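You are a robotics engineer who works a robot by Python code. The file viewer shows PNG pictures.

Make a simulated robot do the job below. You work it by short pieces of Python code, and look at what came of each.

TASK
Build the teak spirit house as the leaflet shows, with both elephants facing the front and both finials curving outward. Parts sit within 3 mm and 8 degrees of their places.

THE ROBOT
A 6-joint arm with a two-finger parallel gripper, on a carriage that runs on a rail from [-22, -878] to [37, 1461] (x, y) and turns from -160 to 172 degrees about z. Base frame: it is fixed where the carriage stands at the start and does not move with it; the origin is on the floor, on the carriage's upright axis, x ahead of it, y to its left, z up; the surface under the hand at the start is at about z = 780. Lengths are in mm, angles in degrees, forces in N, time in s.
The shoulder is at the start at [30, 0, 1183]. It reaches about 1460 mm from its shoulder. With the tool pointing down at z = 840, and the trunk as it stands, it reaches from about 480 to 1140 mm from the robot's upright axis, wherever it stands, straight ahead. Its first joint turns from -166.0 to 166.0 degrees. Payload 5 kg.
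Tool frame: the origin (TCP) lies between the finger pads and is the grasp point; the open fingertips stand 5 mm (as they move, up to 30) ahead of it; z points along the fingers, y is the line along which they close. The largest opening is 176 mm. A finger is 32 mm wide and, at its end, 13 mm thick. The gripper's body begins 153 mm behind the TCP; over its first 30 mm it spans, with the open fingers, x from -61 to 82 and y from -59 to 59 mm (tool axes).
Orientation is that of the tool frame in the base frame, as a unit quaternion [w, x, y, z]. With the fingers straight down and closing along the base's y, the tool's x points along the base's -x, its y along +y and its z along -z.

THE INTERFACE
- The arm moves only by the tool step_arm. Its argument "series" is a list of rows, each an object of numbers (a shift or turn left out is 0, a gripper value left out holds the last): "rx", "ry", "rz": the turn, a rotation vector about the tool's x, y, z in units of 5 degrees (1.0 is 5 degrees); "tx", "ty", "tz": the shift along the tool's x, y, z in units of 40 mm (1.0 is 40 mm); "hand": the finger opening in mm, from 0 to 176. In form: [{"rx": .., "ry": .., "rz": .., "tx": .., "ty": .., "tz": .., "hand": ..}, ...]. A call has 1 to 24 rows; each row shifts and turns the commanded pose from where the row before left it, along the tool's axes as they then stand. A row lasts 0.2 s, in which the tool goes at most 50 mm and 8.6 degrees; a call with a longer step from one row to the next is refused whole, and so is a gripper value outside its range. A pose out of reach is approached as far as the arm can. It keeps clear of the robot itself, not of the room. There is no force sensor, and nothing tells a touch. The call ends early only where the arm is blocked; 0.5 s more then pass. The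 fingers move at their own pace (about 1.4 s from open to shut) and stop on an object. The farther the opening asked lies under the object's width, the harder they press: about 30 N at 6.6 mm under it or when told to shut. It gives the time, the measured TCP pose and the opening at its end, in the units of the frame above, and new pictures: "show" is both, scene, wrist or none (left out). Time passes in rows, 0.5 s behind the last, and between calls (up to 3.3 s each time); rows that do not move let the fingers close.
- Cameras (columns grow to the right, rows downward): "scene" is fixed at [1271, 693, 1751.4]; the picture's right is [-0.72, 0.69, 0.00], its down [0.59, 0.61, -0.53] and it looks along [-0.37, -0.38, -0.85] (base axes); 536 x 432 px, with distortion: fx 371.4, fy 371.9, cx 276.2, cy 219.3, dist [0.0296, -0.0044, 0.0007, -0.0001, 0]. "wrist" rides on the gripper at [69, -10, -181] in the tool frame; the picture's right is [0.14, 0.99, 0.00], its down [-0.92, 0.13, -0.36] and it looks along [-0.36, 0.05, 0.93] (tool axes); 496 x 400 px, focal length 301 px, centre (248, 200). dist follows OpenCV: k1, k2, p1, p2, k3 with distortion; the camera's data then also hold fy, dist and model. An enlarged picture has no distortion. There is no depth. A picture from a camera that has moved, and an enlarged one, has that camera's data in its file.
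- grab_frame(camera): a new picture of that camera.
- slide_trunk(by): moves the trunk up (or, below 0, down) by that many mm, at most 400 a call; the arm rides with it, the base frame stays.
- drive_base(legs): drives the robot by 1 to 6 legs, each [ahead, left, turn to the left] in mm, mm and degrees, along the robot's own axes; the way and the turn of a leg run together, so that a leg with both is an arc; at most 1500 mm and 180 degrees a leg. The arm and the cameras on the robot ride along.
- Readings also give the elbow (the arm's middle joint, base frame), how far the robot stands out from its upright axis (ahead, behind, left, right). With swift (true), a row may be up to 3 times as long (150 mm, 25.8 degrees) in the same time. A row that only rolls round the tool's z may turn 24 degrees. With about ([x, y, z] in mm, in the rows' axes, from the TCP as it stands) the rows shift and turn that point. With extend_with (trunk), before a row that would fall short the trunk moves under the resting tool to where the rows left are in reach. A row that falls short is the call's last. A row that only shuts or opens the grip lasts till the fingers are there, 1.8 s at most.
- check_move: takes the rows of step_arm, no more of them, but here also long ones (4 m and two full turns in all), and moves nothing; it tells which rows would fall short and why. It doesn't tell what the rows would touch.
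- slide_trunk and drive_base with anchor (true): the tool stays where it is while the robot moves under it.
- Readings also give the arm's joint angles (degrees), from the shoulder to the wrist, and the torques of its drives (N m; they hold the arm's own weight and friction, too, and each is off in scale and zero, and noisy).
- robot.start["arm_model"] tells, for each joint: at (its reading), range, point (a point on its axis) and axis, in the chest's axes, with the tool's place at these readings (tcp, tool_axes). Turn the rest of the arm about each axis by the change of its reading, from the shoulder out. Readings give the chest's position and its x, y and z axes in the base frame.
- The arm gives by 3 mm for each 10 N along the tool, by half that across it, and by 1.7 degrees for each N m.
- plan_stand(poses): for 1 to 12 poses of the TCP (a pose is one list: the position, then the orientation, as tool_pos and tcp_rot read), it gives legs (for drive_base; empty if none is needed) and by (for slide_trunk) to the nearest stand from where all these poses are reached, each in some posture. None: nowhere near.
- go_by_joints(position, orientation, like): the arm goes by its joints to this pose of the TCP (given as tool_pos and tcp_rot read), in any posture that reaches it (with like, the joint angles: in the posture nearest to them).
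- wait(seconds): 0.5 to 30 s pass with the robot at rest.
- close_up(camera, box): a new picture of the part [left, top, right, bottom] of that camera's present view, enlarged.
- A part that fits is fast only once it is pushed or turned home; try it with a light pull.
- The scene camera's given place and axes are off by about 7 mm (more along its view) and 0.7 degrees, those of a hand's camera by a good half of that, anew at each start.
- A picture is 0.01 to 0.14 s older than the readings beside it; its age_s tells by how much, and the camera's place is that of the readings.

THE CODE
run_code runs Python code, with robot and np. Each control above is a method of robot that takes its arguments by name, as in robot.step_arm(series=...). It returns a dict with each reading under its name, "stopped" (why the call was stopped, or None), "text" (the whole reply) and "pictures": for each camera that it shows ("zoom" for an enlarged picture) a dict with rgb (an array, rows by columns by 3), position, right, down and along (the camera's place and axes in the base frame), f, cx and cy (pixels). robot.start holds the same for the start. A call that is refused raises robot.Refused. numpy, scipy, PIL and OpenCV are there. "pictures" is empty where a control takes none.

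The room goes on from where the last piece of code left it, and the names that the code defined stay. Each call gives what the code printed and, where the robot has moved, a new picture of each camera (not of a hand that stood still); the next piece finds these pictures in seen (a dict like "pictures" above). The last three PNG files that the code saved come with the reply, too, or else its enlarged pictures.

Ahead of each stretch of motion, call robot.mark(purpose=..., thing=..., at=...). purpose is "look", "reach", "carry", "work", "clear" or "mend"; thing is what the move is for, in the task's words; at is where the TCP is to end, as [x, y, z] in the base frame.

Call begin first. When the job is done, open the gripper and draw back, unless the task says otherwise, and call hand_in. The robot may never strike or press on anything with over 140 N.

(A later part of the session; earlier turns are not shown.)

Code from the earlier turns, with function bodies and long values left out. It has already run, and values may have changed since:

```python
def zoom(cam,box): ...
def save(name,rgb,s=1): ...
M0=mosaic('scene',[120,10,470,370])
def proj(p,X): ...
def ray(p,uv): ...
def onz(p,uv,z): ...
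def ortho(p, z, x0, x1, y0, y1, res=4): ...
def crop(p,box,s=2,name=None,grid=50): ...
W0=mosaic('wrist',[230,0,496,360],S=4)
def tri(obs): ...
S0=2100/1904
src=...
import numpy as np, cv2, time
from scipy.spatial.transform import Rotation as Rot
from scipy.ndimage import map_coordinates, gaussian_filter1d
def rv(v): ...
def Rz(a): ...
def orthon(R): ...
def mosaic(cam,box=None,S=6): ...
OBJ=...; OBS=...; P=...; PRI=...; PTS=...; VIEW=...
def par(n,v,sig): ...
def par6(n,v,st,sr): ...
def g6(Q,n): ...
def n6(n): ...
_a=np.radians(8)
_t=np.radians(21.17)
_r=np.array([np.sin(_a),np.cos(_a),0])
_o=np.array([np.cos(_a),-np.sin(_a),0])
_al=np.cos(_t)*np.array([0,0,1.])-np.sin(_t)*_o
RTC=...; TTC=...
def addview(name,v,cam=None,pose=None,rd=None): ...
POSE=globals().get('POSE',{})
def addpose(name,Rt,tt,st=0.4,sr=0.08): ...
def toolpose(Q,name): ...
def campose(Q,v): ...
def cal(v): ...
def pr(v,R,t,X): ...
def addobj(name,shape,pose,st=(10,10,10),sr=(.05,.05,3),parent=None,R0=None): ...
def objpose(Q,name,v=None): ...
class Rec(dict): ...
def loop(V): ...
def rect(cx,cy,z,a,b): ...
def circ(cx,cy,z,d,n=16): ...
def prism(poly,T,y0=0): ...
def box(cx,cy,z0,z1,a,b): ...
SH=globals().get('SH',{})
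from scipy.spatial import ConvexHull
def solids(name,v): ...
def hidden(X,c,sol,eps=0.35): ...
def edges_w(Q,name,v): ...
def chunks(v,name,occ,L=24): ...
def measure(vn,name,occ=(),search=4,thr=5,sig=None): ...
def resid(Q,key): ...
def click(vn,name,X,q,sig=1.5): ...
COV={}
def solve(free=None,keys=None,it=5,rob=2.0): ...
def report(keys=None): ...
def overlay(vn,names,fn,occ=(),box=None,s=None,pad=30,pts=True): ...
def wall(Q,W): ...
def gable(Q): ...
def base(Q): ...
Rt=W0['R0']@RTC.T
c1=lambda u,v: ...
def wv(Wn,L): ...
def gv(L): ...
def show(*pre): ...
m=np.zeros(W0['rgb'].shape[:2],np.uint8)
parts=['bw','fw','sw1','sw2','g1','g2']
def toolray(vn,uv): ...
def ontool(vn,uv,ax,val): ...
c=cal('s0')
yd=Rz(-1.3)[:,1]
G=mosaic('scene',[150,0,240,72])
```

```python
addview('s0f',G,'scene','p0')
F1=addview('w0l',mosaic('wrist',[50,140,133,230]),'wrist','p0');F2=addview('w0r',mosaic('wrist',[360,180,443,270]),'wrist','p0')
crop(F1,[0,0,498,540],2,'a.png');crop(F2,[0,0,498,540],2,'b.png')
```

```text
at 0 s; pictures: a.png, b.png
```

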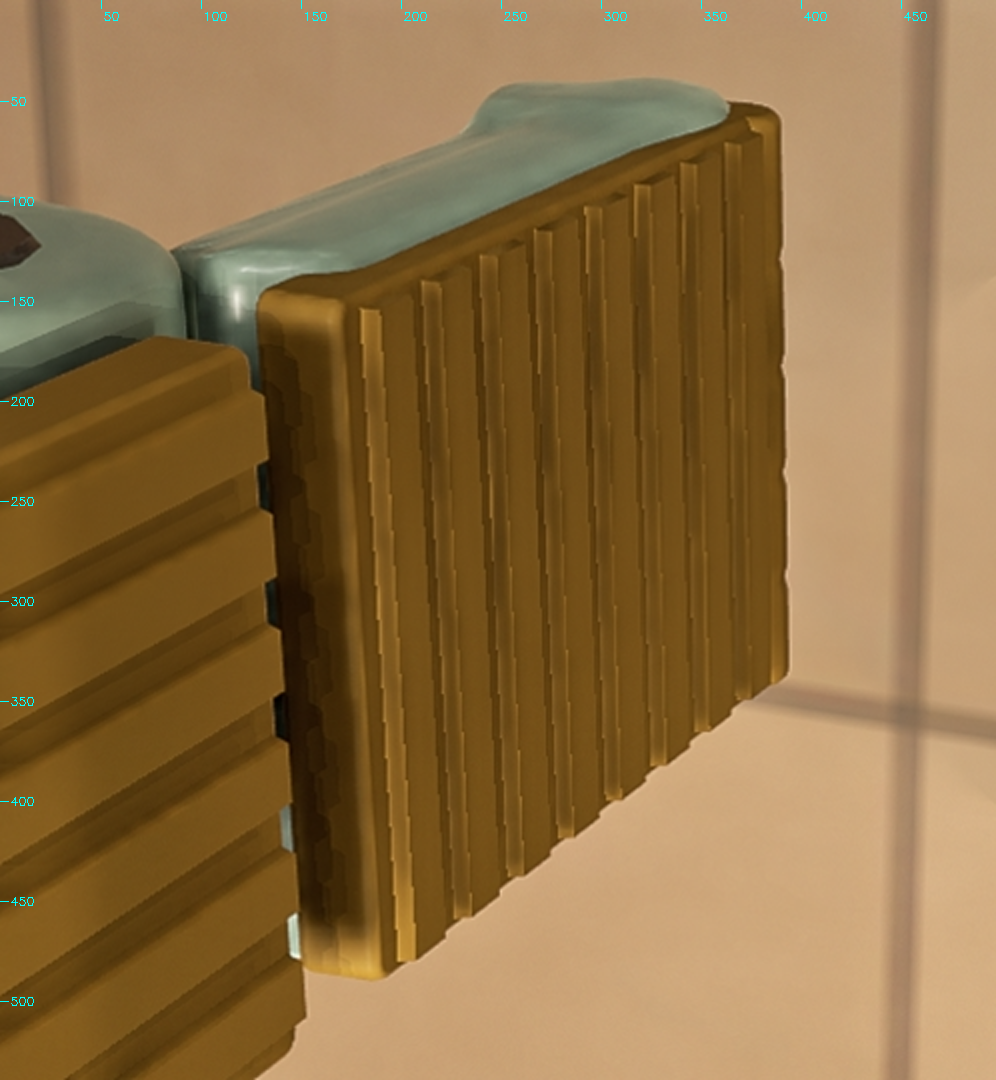

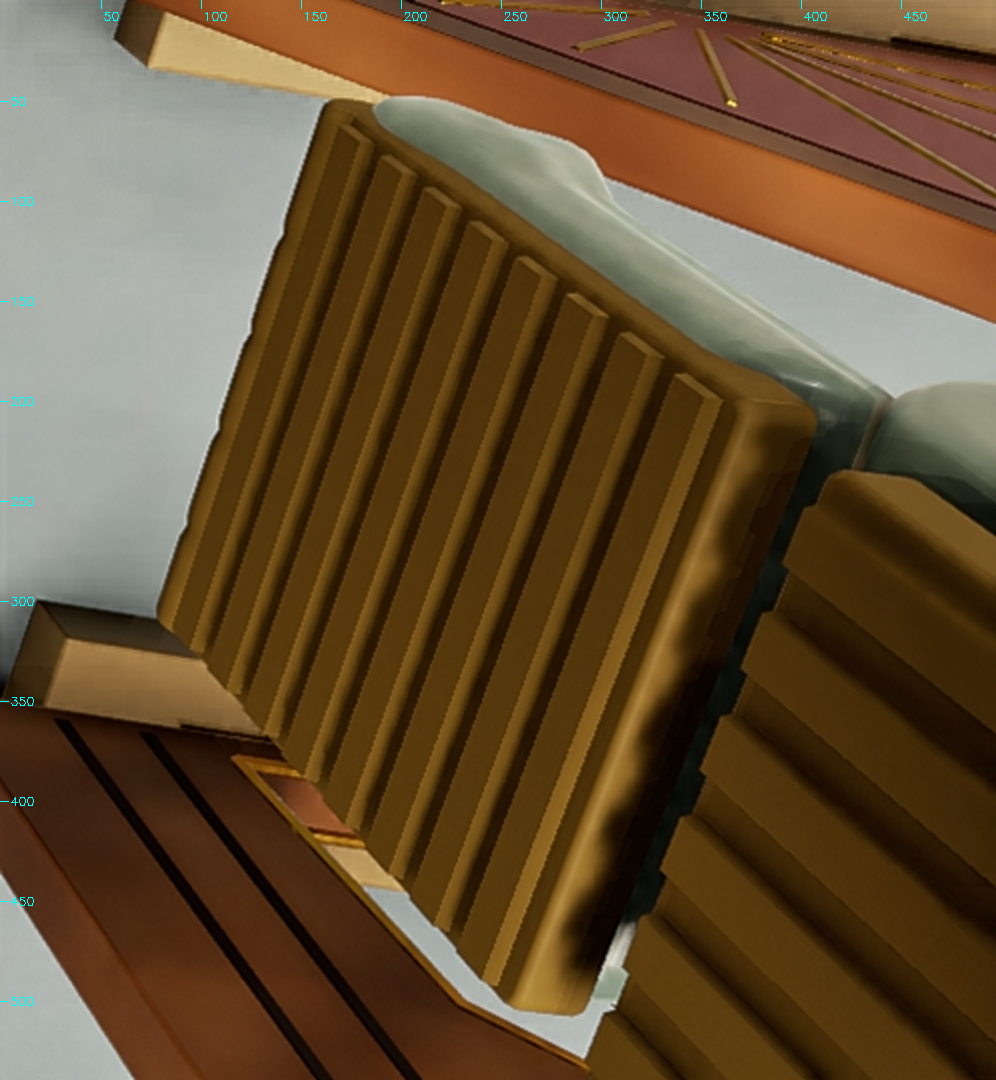

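```python
SH['none']=lambda Q:(np.zeros((0,2,3)),[])
addobj('tool','none',np.zeros(6),0,0,parent='tool')
par('f.a',14.5,1);par('f.z1',0,4);par('f.z8',-37,4);par('f.y',87.95,.3)
h2=lambda L:np.array(L)/2-.25
click('w0r','tool',lambda Q:[[Q['f.a'],Q['f.y'],Q['f.z8']],[-Q['f.a'],Q['f.y'],Q['f.z8']],[Q['f.a'],Q['f.y'],Q['f.z1']],[-Q['f.a'],Q['f.y'],Q['f.z1']]],h2([(712,401),(483,977),(363,142),(194,649)]),1.5)
click('w0l','tool',lambda Q:[[Q['f.a'],-Q['f.y'],Q['f.z8']],[-Q['f.a'],-Q['f.y'],Q['f.z8']],[Q['f.a'],-Q['f.y'],Q['f.z1']],[-Q['f.a'],-Q['f.y'],Q['f.z1']]],h2([(379,311),(416,959),(741,144),(753,697)]),1.5)
solve(it=6);report(list(PTS));show('scene','wrist','f.',*['o:'+n for n in OBJ])
print(ontool('w0r',h2((158,608)),1,88.8),ontool('w0r',h2((325,103)),1,88.8),ontool('w0l',h2((780,115)),1,-88.8))
src2=r'''
from scipy.spatial.transform import Slerp
def Rdown(psi,tilt=0,lean=0):
    # tool z down, tool x at heading psi; tilt about tool y, lean about tool x
    a=np.radians(psi);x=np.array([np.cos(a),np.sin(a),0]);z=np.array([0,0,-1.])
    return np.stack([x,np.cross(z,x),z],1)@rv([0,tilt,0])@rv([lean,0,0])
def q2R(q): return Rot.from_quat([q[1],q[2],q[3],q[0]]).as_matrix()
def R2q(R):
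    q=Rot.from_matrix(R).as_quat();return [q[3],q[0],q[1],q[2]]
def rvec(R): return np.degrees(Rot.from_matrix(R).as_rotvec())
def plan(wps,vmax=44,v0=14,v1=10,acc=16,blend=30,wmax=8.3):
    # wps: list of dict(p,R,hand,v,b); returns list of (p,R,hand)
    pts=[CMD['p']];Rs=[CMD['R']];hs=[CMD['hand']];vs=[];bs=[0]
    for w in wps:
        pts.append(np.array(w.get('p',pts[-1]),float));Rs.append(w.get('R',Rs[-1]));hs.append(w.get('hand',hs[-1]));vs.append(w.get('v',vmax));bs.append(w.get('b',blend))
    n=len(wps);Ls=[max(np.linalg.norm(pts[i+1]-pts[i]),1e-6) for i in range(n)]
    def lin(u):
        i=min(int(u),n-1);return pts[i]+(u-i)*(pts[i+1]-pts[i])
    us=np.linspace(0,n,n*400+1);X=np.array([lin(u) for u in us])
    for k in range(1,n):
        b=min(bs[k],.5*Ls[k-1],.5*Ls[k])
        if b<=0.01: continue
        u0=k-b/Ls[k-1];u1=k+b/Ls[k];m=(us>=u0)&(us<=u1)
        t=np.where(us[m]<k,.5*(us[m]-u0)/(k-u0),.5+.5*(us[m]-k)/(u1-k))[:,None]
        X[m]=(1-t)**2*lin(u0)+2*t*(1-t)*pts[k]+t**2*lin(u1)
    seg=np.minimum(us[:-1].astype(int),n-1)
    dr=[rvec(Rs[i].T@Rs[i+1]) for i in range(n)]
    ds=np.linalg.norm(np.diff(X,axis=0),axis=1);da=np.array([np.linalg.norm(d) for d in dr])[seg]/400
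    de=np.maximum(np.maximum(ds,da*vmax/wmax),1e-9)
    vl=np.array(vs,float)[seg];vl[0]=min(vl[0],v0*.5);vl[-1]=min(vl[-1],v1*.4)
    for i in range(1,len(vl)): vl[i]=min(vl[i],np.sqrt(vl[i-1]**2+2*acc*de[i]))
    for i in range(len(vl)-2,-1,-1): vl[i]=min(vl[i],np.sqrt(vl[i+1]**2+2*acc*.7*de[i]))
    T=np.concatenate([[0],np.cumsum(de/vl)]);N=max(1,int(np.ceil(T[-1]-1e-6)));out=[]
    for t in np.linspace(0,T[-1],N+1)[1:]:
        u=np.interp(t,T,us);i=min(int(u-1e-9),n-1)
        out.append((np.array([np.interp(t,T,X[:,j]) for j in range(3)]),Rs[i]@rv(dr[i]*(u-i)),hs[i+1]))
    return out
def rows_of(path):
    p,R=CMD['p'],CMD['R'];rows=[]
    for p1,R1,h in path:
        t=R.T@(p1-p)/40;r=rvec(R.T@R1)/5
        rows.append(dict(tx=float(t[0]),ty=float(t[1]),tz=float(t[2]),rx=float(r[0]),ry=float(r[1]),rz=float(r[2]),hand=float(h)));p,R=p1,R1
    return rows
def status(r):
    global LAST
    LAST=r;p=np.array(r['tool_pos']);R=q2R(r['tcp_rot'])
    print('t=%.1f'%r['time_s'],'pos',p,'meas-cmd',(p-CMD['p']).round(2),'rot',rvec(R@CMD['R'].T).round(2),'w',r['gripper_width'],'stop',r['stopped'],'chest',r['chest position'][2])
def run(path,show=None):
    r=None
    for k in range(0,len(path),24):
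        part=path[k:k+24];r=robot.step_arm(series=rows_of(part))
        CMD.update(p=part[-1][0],R=part[-1][1],hand=part[-1][2]);LOG.append((dict(CMD),{a:b for a,b in r.items() if a!='pictures'}))
        if r['stopped']: print(r['text']);status(r);raise RuntimeError('stopped')
    status(r);return r
def go(wps,dry=False,tail=None,**k):
    path=plan(wps,**k)
    if tail is not None: path=path+[(path[-1][0],path[-1][1],h) for h in tail]
    if dry:
        print(len(path),'rows');print(robot.check_move(series=rows_of(path[:24]))['text']);return path
    return run(path)
def grip(h): return run([(CMD['p'],CMD['R'],h)])
def bbox(cam,pn,X,pad=6):
    v=dict(cam=cam,pose=pn,R0=VIEW['s0']['R0'],t0=VIEW['s0']['t0'],f=371.4 if cam=='scene' else 300.8,cx=276.2 if cam=='scene' else 248,cy=219.3 if cam=='scene' else 200)
    R,t=campose(P,v);U=pr(v,R,t,np.array(X,float).reshape(-1,3));return [U[:,0].min()-pad,U[:,1].min()-pad,U[:,0].max()+pad,U[:,1].max()+pad]
def newpose(pn):
    w=robot.grab_frame(camera='wrist')['pictures']['wrist']
    Rc=orthon(np.stack([w['right'],w['down'],w['along']],1));Rt=Rc@RTC.T;tt=w['position']-Rt@TTC
    addpose(pn,Rt,tt);RD[pn]=dict(cmd=dict(CMD),pos=np.array(LAST['tool_pos']),R=q2R(LAST['tcp_rot']),w=LAST['gripper_width'],j=LAST['joint angles'],tq=LAST['joint torques'])
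    print(pn,'camtool-cmd',(tt-CMD['p']).round(2),rvec(Rt@CMD['R'].T).round(2))
def snap(vn,pn,cam,box=None,S=6):
    return addview(vn,mosaic(cam,box,S),cam,pn)
def opts(names,pn):
    return np.concatenate([edges_w(P,n,dict(pose=pn)).reshape(-1,3) for n in names])
'''
open('mv.py','w').write(src2);exec(src2)
CMD=dict(p=np.array([713.3,-253.5,1055.3]),R=Rdown(180),hand=176.);LOG=[];RD={};LAST=robot.start
R,t=objpose(P,'bw');print(t)
path=go([dict(p=[t[0],t[1],965],R=Rdown(268.65),hand=40)],dry=True)
for p,R,h in path: print(p.round(1),rvec(R@Rdown(180).T).round(1))
```

```text
('w0r', 'tool', 'pt') 8 med 1.33 in 0.62
('w0l', 'tool', 'pt') 8 med 1.61 in 0.50
scene [ -5.5  -12.19  -5.38  -0.65   0.14   0.35] +- [2.44 2.14 2.45 0.06 0.07 0.1 ]
wrist [-3.93 -0.04 -1.18  0.14 -0.29 -0.43] +- [0.35 0.39 2.02 0.09 0.1  0.03]
f.a=15.13 f.z1=-1.26 f.z8=-35.87 f.y=87.97
o:base [871.33 229.32 822.52  -0.02   0.02  -1.41] +- [1.89 1.76 2.3  0.04 0.04 0.11]
o:bw [ 856.54 -160.64  800.48    0.     -0.     88.59] +- [1.75 1.74 2.3  0.04 0.05 0.13]
o:fw [860.52  -0.58 800.45   0.01  -0.01  88.62] +- [1.77 1.75 2.3  0.04 0.05 0.13]
o:sw1 [ 961.63 -163.2   800.3    -0.01   -0.     88.62] +- [1.75 1.77 2.3  0.04 0.05 0.14]
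o:sw2 [965.5   -3.31 800.49  -0.     0.    88.55] +- [1.77 1.78 2.3  0.04 0.05 0.13]
o:g1 [ 746.45 -163.01  800.54    0.01   -0.01   88.56] +- [1.74 1.74 2.32 0.05 0.05 0.14]
o:g2 [750.56   2.13 800.48   0.02   0.    88.6 ] +- [1.77 1.74 2.31 0.05 0.04 0.14]
o:tool [0. 0. 0. 0. 0. 0.] +- [0 0 0 0 0 0]
[-16.2916897   88.8          5.64815291] [14.9832076  88.8         5.59907835] [ 14.9139381  -88.8          5.76133635]
[ 856.54185959 -160.63561372  800.48162144]
14 rows
every row is in reach
[ 717.2 -251.  1052.8] [0.  0.  2.4]
[ 725.7 -245.5 1047.5] [0.  0.  7.6]
[ 738.1 -237.5 1039.7] [ 0.   0.  15.3]
[ 751.  -229.1 1031.5] [ 0.   0.  23.3]
[ 763.9 -220.7 1023.4] [ 0.   0.  31.3]
[ 776.9 -212.3 1015.2] [ 0.   0.  39.3]
[ 789.8 -203.9 1007.1] [ 0.   0.  47.3]
[ 802.7 -195.5  998.9] [ 0.   0.  55.3]
[ 815.7 -187.1  990.8] [ 0.   0.  63.4]
[ 828.6 -178.7  982.6] [ 0.   0.  71.4]
[ 840.3 -171.1  975.2] [ 0.   0.  78.6]
[ 848.9 -165.6  969.8] [ 0.   0.  83.9]
[ 854.3 -162.1  966.4] [ 0.   0.  87.3]
[ 856.5 -160.6  965. ] [ 0.   0.  88.6]
at 0 s; pictures: scene, wrist
```

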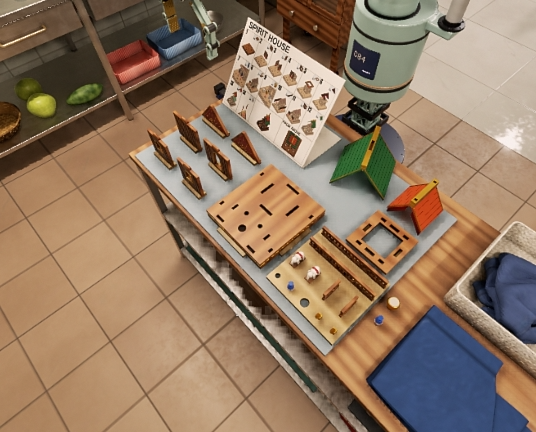

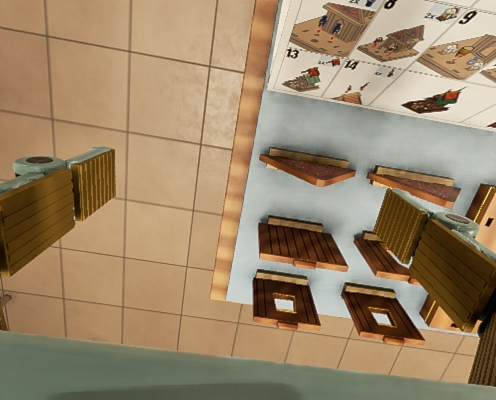

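```python
R,t=objpose(P,'bw')
robot.mark(purpose='reach',thing='back wall',at=[t[0],t[1],897])
go([dict(p=[t[0],t[1],952],R=Rdown(268.6),hand=34)])
print(LAST['text'])
newpose('p1');v=snap('w1','p1','wrist',[0,0,496,370],3)
save('a.png',v['rgb'],0.9)
```

```text
t=3.3 pos [ 856.3 -161.6  949.9] meas-cmd [-0.24 -0.96 -2.1 ] rot [0.25 0.24 0.1 ] w 34.5 stop None chest 1183.2
time_s: 3.3
tool_pos: [856.3, -161.6, 949.9]
tcp_rot: [0.0, -0.699, 0.715, 0.003]
gripper_width: 34.5
joint angles: [11.1, 45.7, 0.0, 92.6, 0.3, 42.0, -99.9]
joint torques: [-3.84, -72.89, 6.64, -19.11, 0.15, 0.41, -0.6]
elbow: [515.9, -94.1, 1606.6]
joints allow a turn about the tool's z of: [270.0, -70.0]
trunk travel left (down, up): [-150.0, 200.0]
robot x, y, heading: [2.9, -1.2, -0.0]
stands out: [922.0, 247.0, 1695.0, 1111.0]
chest position: [-0.4, 0.1, 1183.2]
chest axes: [[1.0, 0.0, -0.0001], [0.0, 1.0, 0.0], [0.0001, 0.0, 1.0]]
p1 camtool-cmd [-0.53 -1.03 -1.74] [ 0.35  0.19 -0.09]
at 3 s; pictures: scene, wrist, a.png
```

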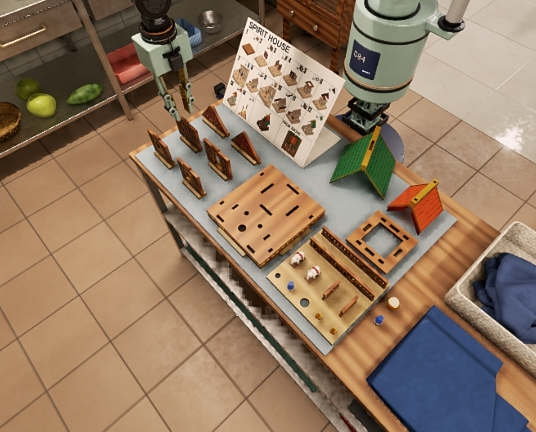

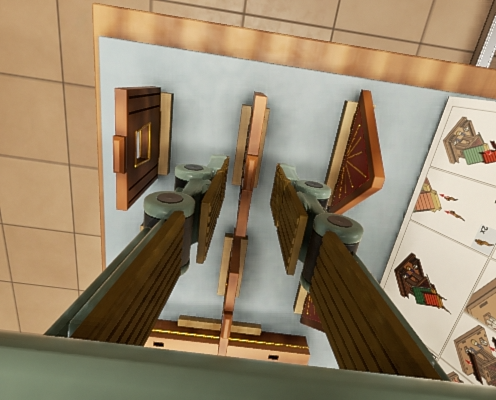

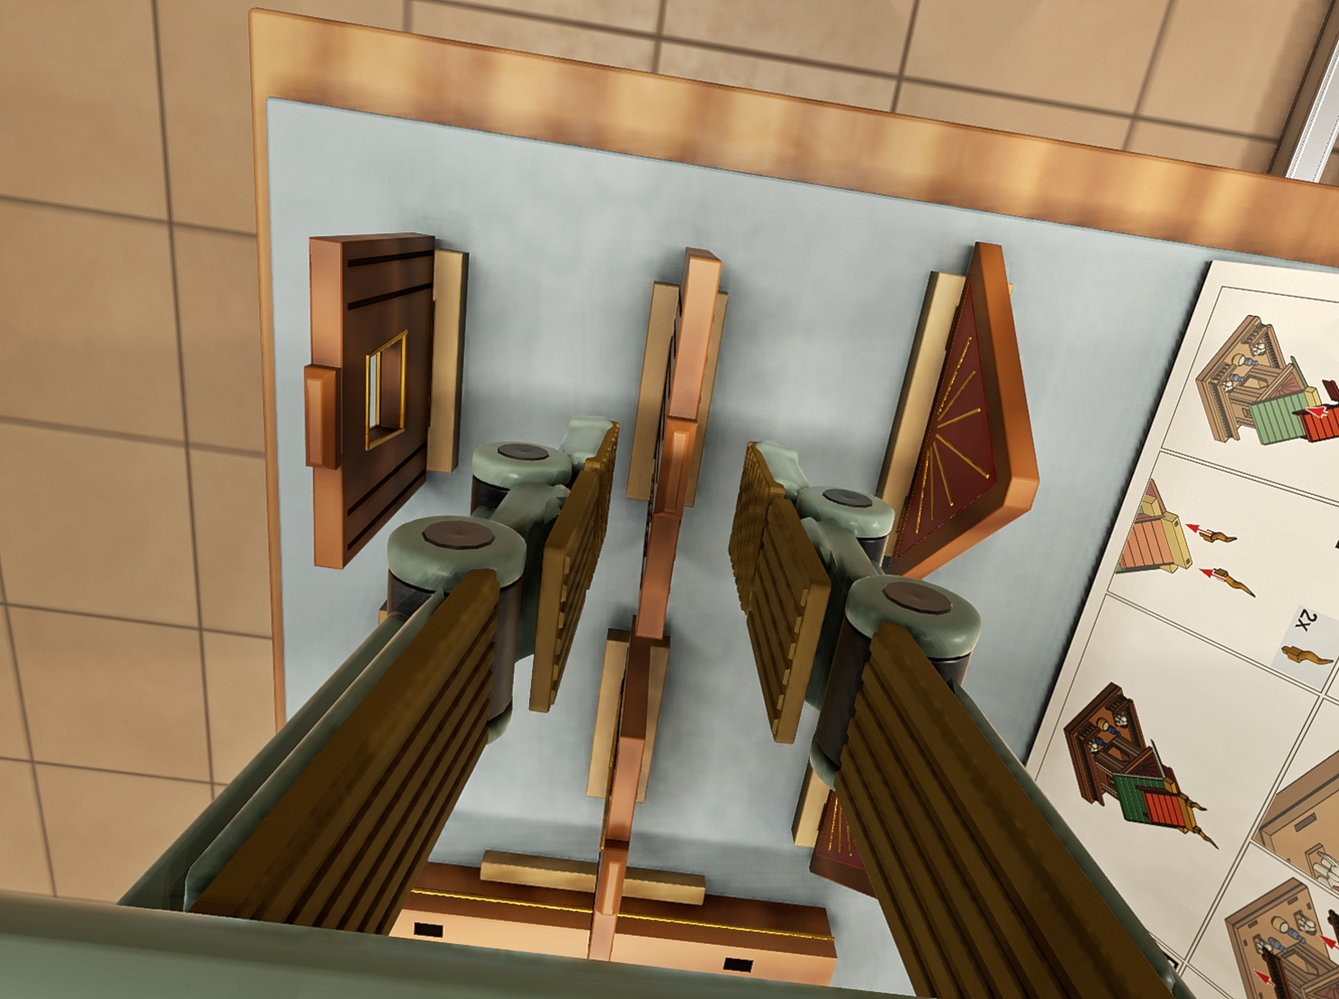

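```python
print(ontool('w1',np.array((749,441))/.9,0,15.5),ontool('w1',np.array((619,423))/.9,0,15.5),ontool('w1',np.array((828,573))/.9,0,15.5),ontool('w1',np.array((557,548))/.9,0,15.5))
for uv in [(917,597),(458,535),(847,497),(522,452)]: print(ontool('w1',np.array(uv)/.9,0,20).round(1))
def tipz(w): return np.interp(w,[0,35,100,150,176],[30,30,24,13,5.6])
def hand_solids(w):
    z=tipz(w);out=[]
    def bx(x,y0,y1,z0,z1): return np.array([[a,b,c] for a in(-x,x) for b in(y0,y1) for c in(z0,z1)],float)
    for s in(-1,1):
        y=w/2
        out+=[bx(16.5,s*(y-.3),s*(y+14),z-48,z),bx(22,s*(y+4),s*(y+31),z-62,z-35),bx(17,s*(y-.3),s*(y+25),z-96,z-50),bx(22,s*(y+5),s*(y+34),z-118,z-88)]
        out.append(np.concatenate([bx(18,s*(y+5),s*(y+34),z-112,z-104),bx(18,s*20,s*62,-175,-170)]))
    out.append(np.array([[a,b,c] for a in(-61,30) for b in(-59,59) for c in(-153,-330)],float))
    return out
def prep(v):
    R,t=toolpose(P,v['pose']);w=RD[v['pose']]['w']
    sol=hand_solids(w)
    if v['cam']=='scene':
        sol=sol+[np.array([[a,b,c] for a in(-64,95) for b in(-62,62) for c in(-150,-400)],float)]
    v['extra']=[ConvexHull(s@R.T+t).equations for s in sol]
    if v['cam']=='wrist':
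        H,W=v['rgb'].shape[:2];yy,xx=np.mgrid[:H,:W]
        u=(xx-v['cx'])/v['S']+248;vv=(yy-v['cy'])/v['S']+200
        v['mask']=vv>326+u*0.113
    return v
def fit(pairs,occ=(),srs=(10,5,3,2),free=None,keys=None,it=4):
    for sr in srs:
        for vn,o in pairs:
            v=VIEW[vn];measure(vn,o,occ,search=sr if v['cam']=='wrist' else max(2,sr*.6))
        solve(free=free,keys=None if keys is None else [k for k in keys if k in OBS or k in PTS],it=it,rob=max(2,sr*.6))
prep(VIEW['w1'])
overlay('w1',parts+['base'],'a.png')
fit([('w1',o) for o in['bw','sw1','g1','base','fw']],parts)
report([k for k in OBS if k[0]=='w1']);show('scene','wrist','p:p0','p:p1',*['o:'+n for n in OBJ])
overlay('w1',parts+['base'],'b.png');
```

```text
[15.5        17.51163553 29.51590867] [ 15.5        -17.43800197  28.56600412] [ 15.5         23.54196045 -57.23941814] [ 15.5        -21.42069872 -62.54633839]
[ 20.   33.1 -73.2]
[ 20.  -34.6 -73.6]
[ 20.   32.1 -25.9]
[ 20.  -33.7 -26.8]
('w1', 'bw') 56 med 0.49 in 0.88
('w1', 'sw1') 45 med 0.30 in 0.84
('w1', 'g1') 46 med 0.20 in 0.98
('w1', 'base') 15 med 0.19 in 1.00
('w1', 'fw') 47 med 0.45 in 0.87
scene [ -5.27 -12.03  -6.6   -0.66   0.16   0.38] +- [1.34 1.13 2.12 0.05 0.06 0.07]
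wrist [-3.87  0.18 -1.81  0.15 -0.35 -0.43] +- [0.29 0.29 1.94 0.07 0.07 0.03]
p:p0 [-1.13  0.99 -1.48  0.02 -0.12  0.02] +- [0.53 0.5  0.47 0.07 0.07 0.06]
p:p1 [ 0.02 -0.04  0.09  0.01 -0.03  0.02] +- [0.39 0.39 0.39 0.06 0.06 0.06]
o:base [871.17 229.9  821.19  -0.02   0.03  -1.45] +- [0.66 0.5  1.96 0.04 0.04 0.08]
o:bw [ 856.19 -159.94  799.2     0.01   -0.     88.61] +- [0.41 0.47 1.96 0.04 0.04 0.09]
o:fw [860.26   0.07 799.24   0.    -0.01  88.52] +- [0.46 0.48 1.96 0.04 0.05 0.09]
o:sw1 [ 961.22 -162.63  799.03   -0.01   -0.01   88.57] +- [0.41 0.49 1.96 0.04 0.04 0.11]
o:sw2 [965.2   -2.75 799.18  -0.     0.    88.51] +- [0.46 0.51 1.96 0.04 0.05 0.11]
o:g1 [ 746.08 -162.23  799.38    0.01    0.     88.55] +- [0.41 0.48 1.97 0.04 0.04 0.1 ]
o:g2 [750.29   2.85 799.31   0.02   0.01  88.56] +- [0.46 0.5  1.97 0.05 0.04 0.12]
o:tool [0. 0. 0. 0. 0. 0.] +- [0 0 0 0 0 0]
at 3 s; pictures: a.png, b.png
```

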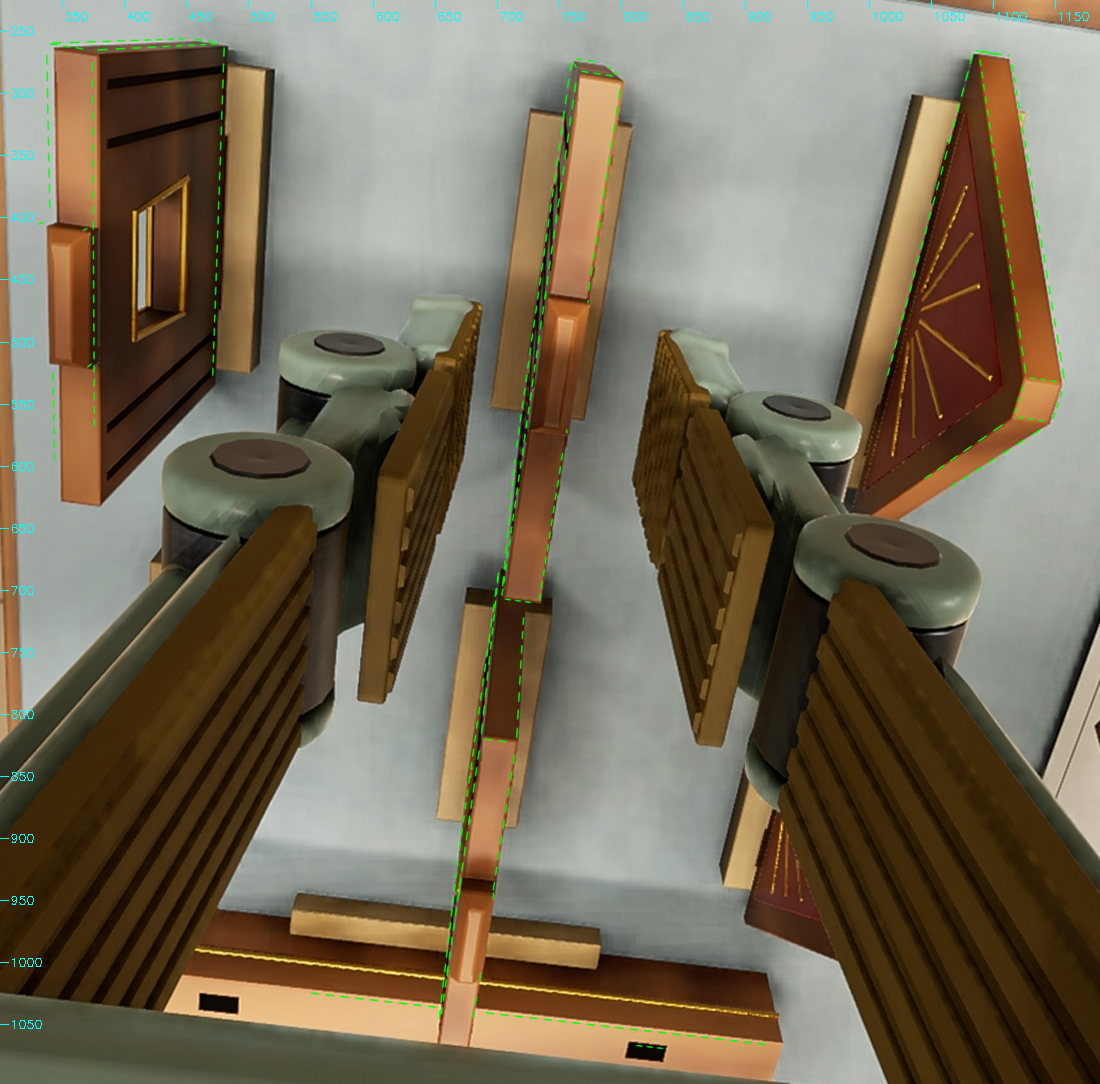

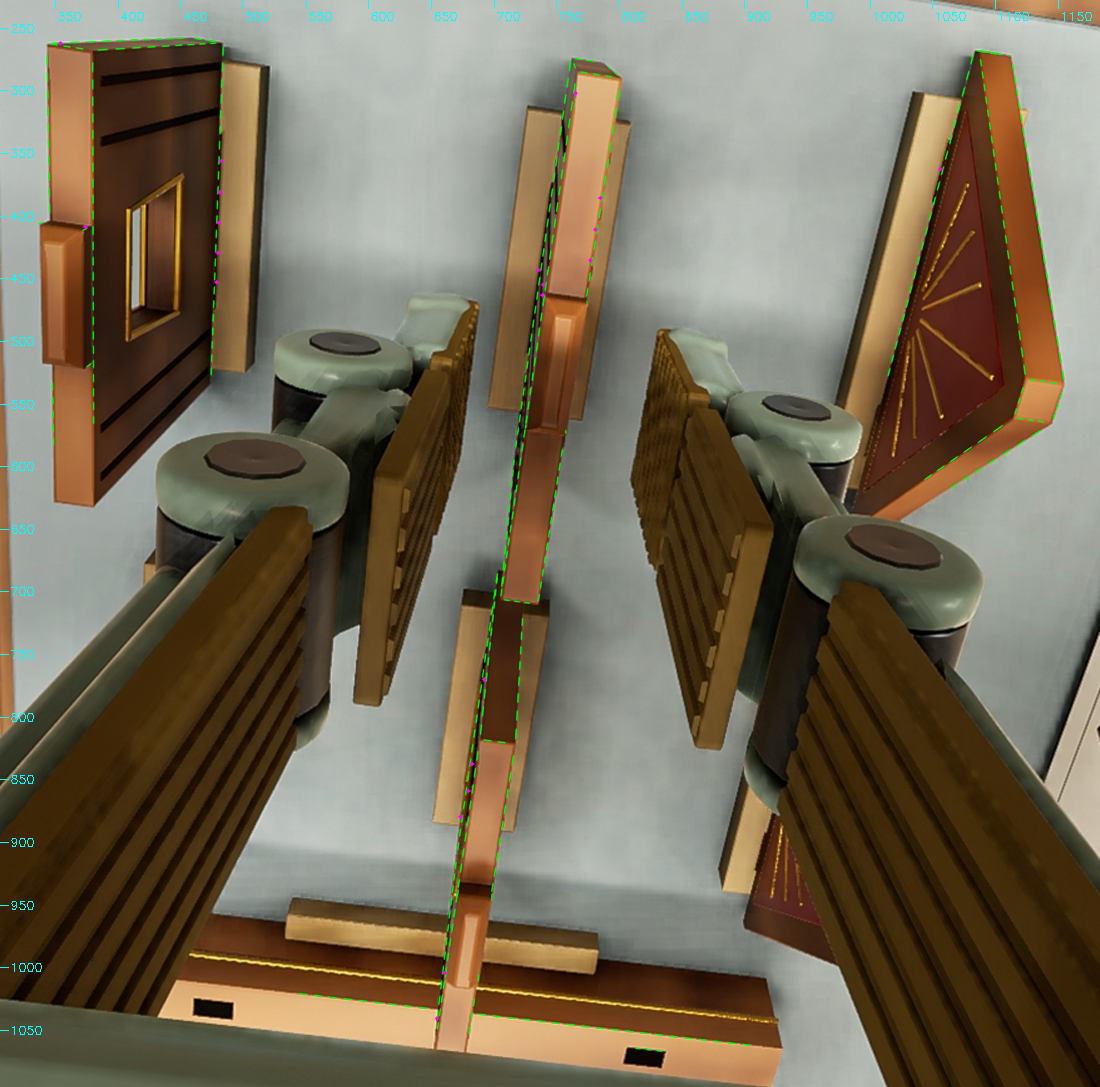

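```python
def newpose(pn,st=0.3,sr=0.08):
    w=robot.grab_frame(camera='wrist')['pictures']['wrist']
    Rc=orthon(np.stack([w['right'],w['down'],w['along']],1));Rt=Rc@RTC.T;tt=w['position']-Rt@TTC
    pos=np.array(LAST['tool_pos']);Rr=q2R(LAST['tcp_rot'])
    Rm=orthon(Rt+Rr);tm=(tt+pos)/2
    addpose(pn,Rm,tm,st,sr);RD[pn]=dict(cmd=dict(CMD),pos=pos,R=Rr,w=LAST['gripper_width'],j=LAST['joint angles'],tq=LAST['joint torques'],Rt=Rt,tt=tt)
    print(pn,'camtool-cmd',(tt-CMD['p']).round(2),rvec(Rt@CMD['R'].T).round(2),'cam-read(tool)',(Rr.T@(tt-pos)).round(2),rvec(Rr.T@Rt).round(2))
POSE['p0']=(POSE['p0'][0],np.array([713.4,-253.8,1055.4]));par6('p:p0',np.zeros(6),.4,.08)
POSE['p1']=(orthon(POSE['p1'][0]+RD['p1']['R']),(POSE['p1'][1]+RD['p1']['pos'])/2)
solve(it=5);show('scene','wrist','p:p0','p:p1','o:bw','o:base')
def err(pn):
    R,t=toolpose(P,pn);c=RD[pn]['cmd'];return t-c['p'],rvec(R@c['R'].T)
def comp(p,R,e): return dict(p=np.array(p,float)-e[0],R=rv(-e[1])@R)
e=err('p1');print(e)
R,t=objpose(P,'bw')
go([dict(**comp(t+[0,0,102],Rdown(P['o:bw.5']+180),e),v=22)],tail=[0])
newpose('p2');print(LAST['joint torques'])
prep(snap('w2','p2','wrist',[150,40,350,340],4));save('a.png',VIEW['w2']['rgb'])
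```

```text
scene [ -5.72 -11.83  -6.19  -0.66   0.13   0.33] +- [1.26 1.09 2.1  0.05 0.05 0.06]
wrist [-3.68  0.21 -1.86  0.13 -0.36 -0.44] +- [0.28 0.27 1.93 0.06 0.07 0.03]
p:p0 [-0.33  0.13 -0.53  0.01 -0.07  0.07] +- [0.32 0.31 0.31 0.06 0.06 0.06]
p:p1 [ 0.3  -0.13  0.55  0.03 -0.04 -0.02] +- [0.32 0.31 0.31 0.06 0.06 0.06]
o:bw [ 856.63 -160.15  799.64    0.01    0.     88.67] +- [0.32 0.35 1.94 0.04 0.04 0.09]
o:base [871.18 229.67 821.53  -0.02   0.04  -1.39] +- [0.6  0.41 1.95 0.04 0.04 0.07]
(array([-0.09219818, -1.12299668, -1.36977467]), array([ 0.33139831,  0.17271144, -0.00998002]))
t=5.2 pos [ 856.5 -158.1  902.2] meas-cmd [-0.22  0.93 -0.81] rot [ 0.17  0.01 -0.14] w 8.4 stop None chest 1183.2
p2 camtool-cmd [ 0.76  0.89 -0.  ] [ 0.37 -0.1  -0.27] cam-read(tool) [ 0.02 -0.98 -0.81] [ 0.1  -0.2   0.13]
[-3.51, -73.83, 7.17, -18.18, 0.1, 0.42, -0.61]
at 5 s; pictures: scene, wrist, a.png
```

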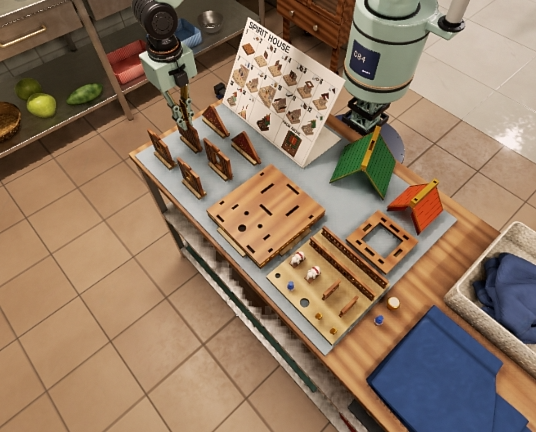

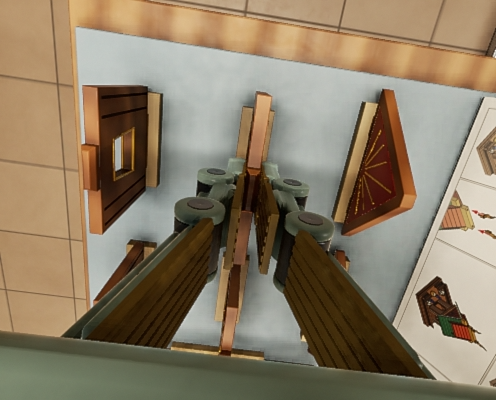

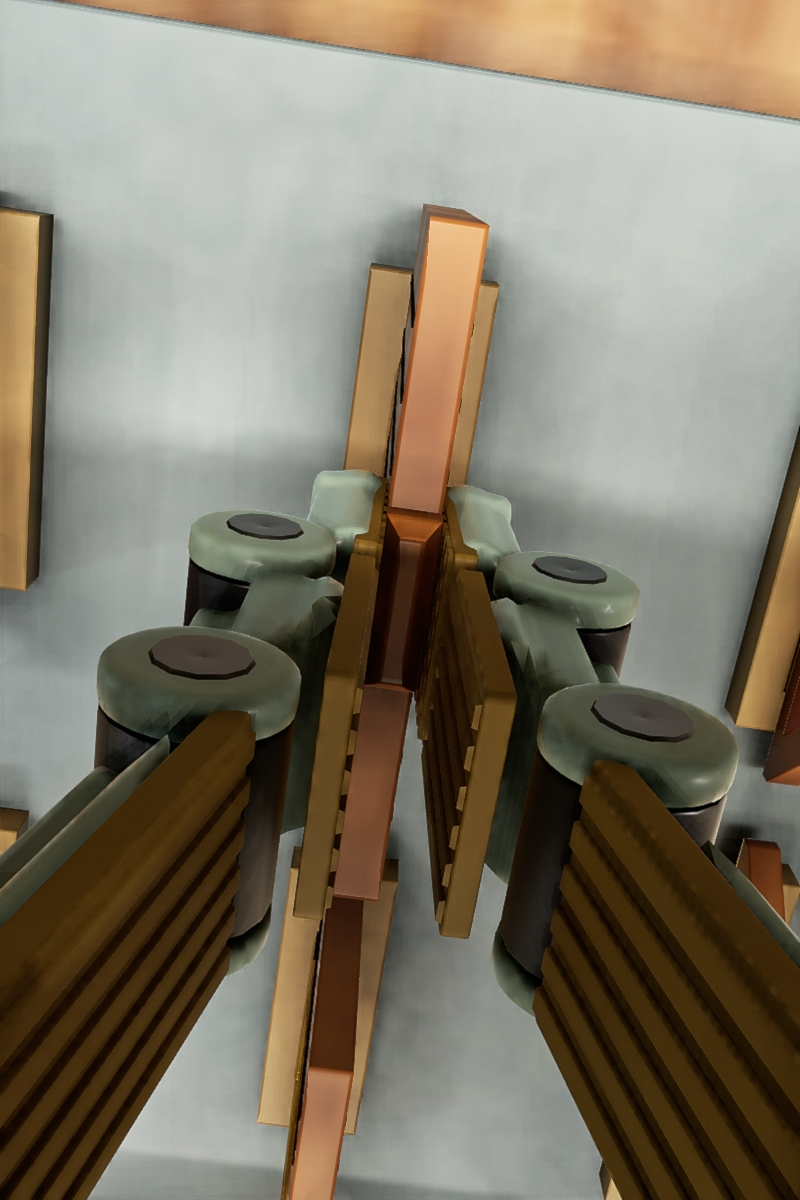

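```python
prep(snap('w2','p2','wrist',[70,60,440,370],3))
def attach(name,new,pn,st=1.5,sr=1.0):
    R,t=objpose(P,name);Rt,tt=toolpose(P,pn)
    addobj(new,OBJ[name]['shape'],[*(Rt.T@(t-tt)),0,0,0],st,sr,parent='tool',R0=Rt.T@R)
par6('p:p2',np.zeros(6),.5,.12)
fit([('w2',o) for o in['sw1','g1','fw']],parts,srs=(8,4,2))
attach('bw','bwH','p2')
prep(snap('s2','p2','scene',bbox('scene','p2',opts(['bwH'],'p2'))))
fit([('w2','bwH'),('s2','bwH')],['sw1','fw','sw2'],srs=(5,3,2))
report([k for k in OBS if k[0] in('w2','s2')]);show('scene','wrist','p:p0','p:p1','p:p2','o:bw','o:bwH');print(err('p1'),err('p2'))
def wpose(n,pn):
    R,t=objpose(P,n,dict(pose=pn));y=np.degrees(np.arctan2(R[1,0],R[0,0]));return t.round(2),rvec(Rz(y).T@R).round(2)[:2],round(y,2)
print(wpose('bwH','p2'))
overlay('w2',['sw1','g1','fw','bwH'],'a.png');overlay('s2',['bwH'],'b.png');
```

```text
('w2', 'sw1') 72 med 0.32 in 0.90
('w2', 'g1') 67 med 0.29 in 0.97
('w2', 'fw') 27 med 0.36 in 0.89
('w2', 'bwH') 36 med 0.50 in 0.83
('s2', 'bwH') 24 med 0.30 in 1.00
scene [ -5.63 -11.43  -6.12  -0.64   0.14   0.33] +- [1.16 1.04 1.46 0.05 0.05 0.06]
wrist [-3.62  0.08 -1.97  0.12 -0.33 -0.44] +- [0.26 0.24 1.2  0.06 0.06 0.03]
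p:p0 [-0.34  0.3  -0.49 -0.   -0.08  0.07] +- [0.3  0.29 0.28 0.06 0.06 0.05]
p:p1 [ 0.26  0.18  0.66  0.04 -0.05 -0.02] +- [0.27 0.27 0.27 0.06 0.06 0.05]
p:p2 [ 0.09 -0.75 -0.24 -0.03  0.04  0.05] +- [0.28 0.27 0.27 0.07 0.07 0.05]
o:bw [ 856.56 -159.88  799.88    0.01    0.     88.68] +- [0.28 0.31 1.22 0.04 0.04 0.08]
o:bwH [  0.94   0.24 102.72  -0.02   0.13  -0.25] +- [0.27 0.14 1.19 0.09 0.12 0.08]
(array([-0.13002166, -0.81773827, -1.26158271]), array([ 0.33984859,  0.16407687, -0.01440453])) (array([ 0.35705404,  0.15733907, -0.64532498]), array([ 0.23632511, -0.00652044, -0.15626656]))
(array([ 857.14, -159.98,  799.65]), array([-0.01,  0.13]), np.float64(88.43))
at 5 s; pictures: a.png, b.png
```

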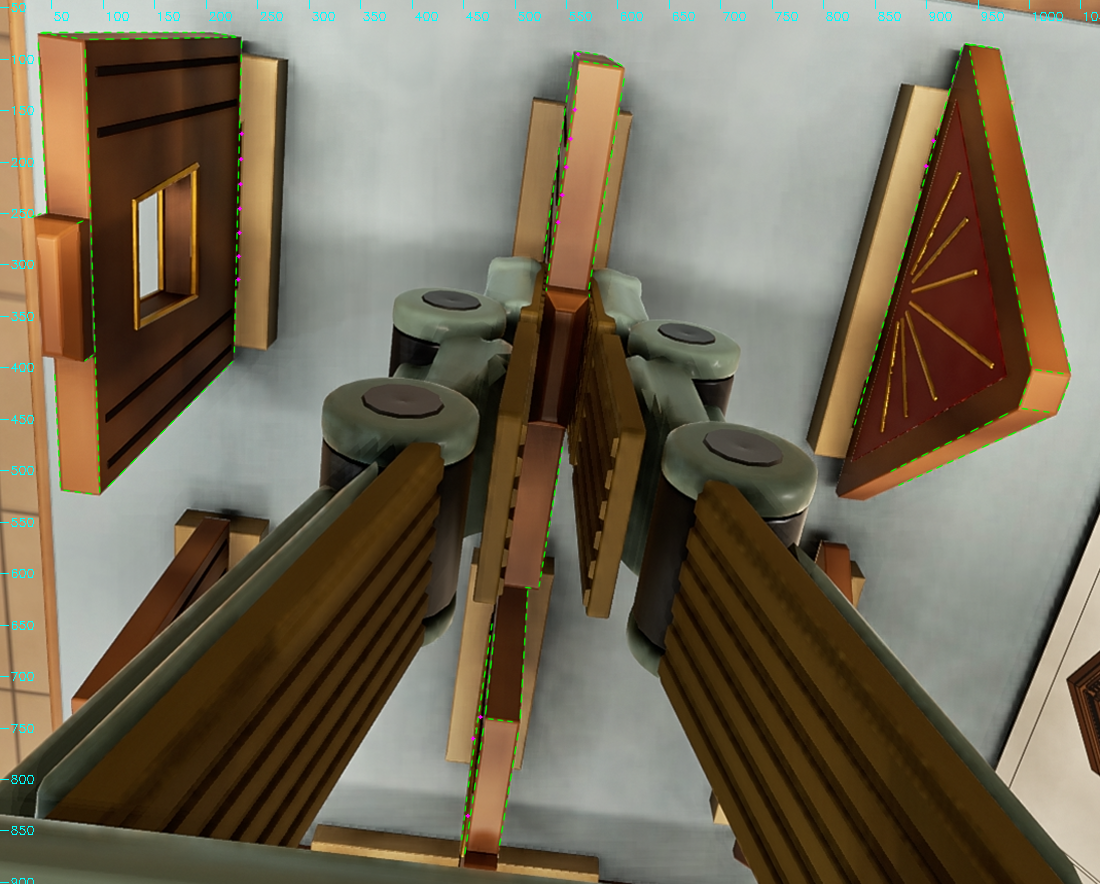

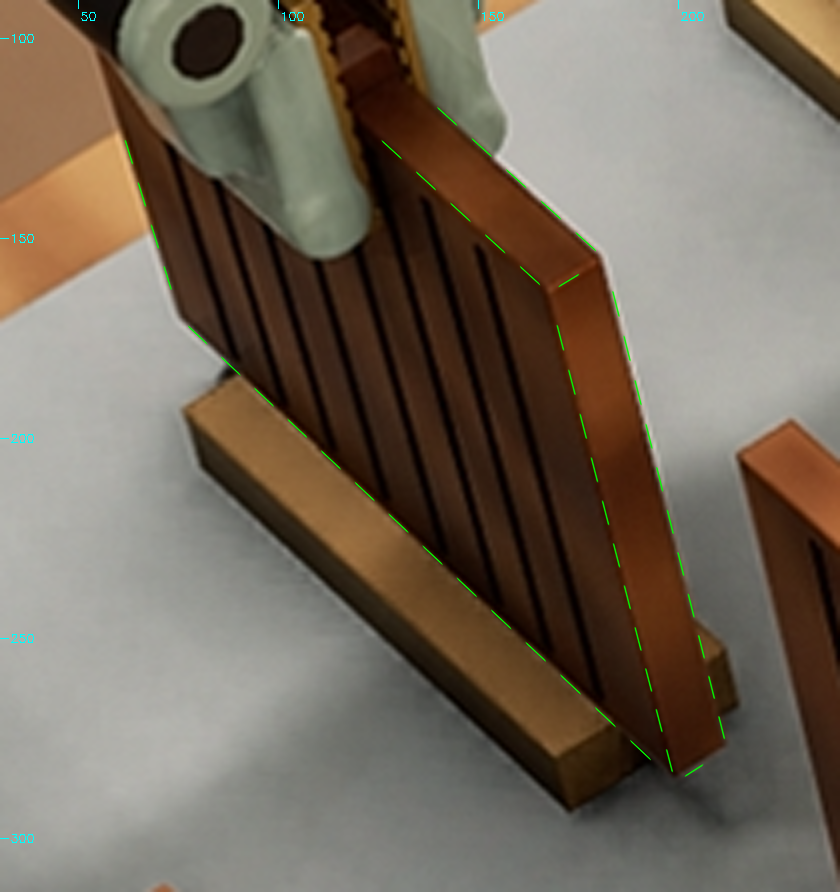

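```python
def inbase(x,y,z,yaw,par_='base'):
    R,t=objpose(P,par_);return R@Rz(yaw),t+R@np.array([x,y,z],float)
def tool_for(h,Ro,to):
    o=OBJ[h];d=g6(P,'o:'+h);Rh=o['R0']@Rz(d[5])@rv([d[3],d[4],0]);Rt=Ro@Rh.T
    return to-Rt@d[:3],Rt
E0=(np.array([0.1,-0.3,-0.9]),np.array([0.28,0.08,-0.08]))
p,R=tool_for('bwH',*inbase(-110.5,0,21,90));c=comp(p,R,E0);print(c['p'])
p0=CMD['p'].copy()
robot.mark(purpose='carry',thing='back wall',at=list(p-[0,0,21]))
go([dict(p=p0+[0,0,22],v=14,b=0),dict(p=p0+[0,0,150],b=45),dict(p=c['p']+[0,0,105],R=c['R'],b=70),dict(p=c['p'])])
newpose('p3',.45,.1)
prep(snap('w3','p3','wrist',[40,20,470,370],3))
prep(snap('s3','p3','scene',bbox('scene','p3',opts(['bwH','base'],'p3'))))
overlay('w3',['base','bwH'],'a.png');overlay('s3',['bwH','base'],'b.png');
```

```text
[760.58738749 233.8906087  946.49284645]
t=9.3 pos [760.6 235.5 946.3] meas-cmd [ 0.01  1.61 -0.19] rot [ 0.1   0.05 -0.25] w 8.4 stop None chest 1183.2
p3 camtool-cmd [-0.66  2.13  0.14] [ 0.23  0.07 -0.32] cam-read(tool) [-0.5   0.69 -0.34] [-0.02 -0.13  0.08]
at 9 s; pictures: scene, wrist, a.png, b.png
```

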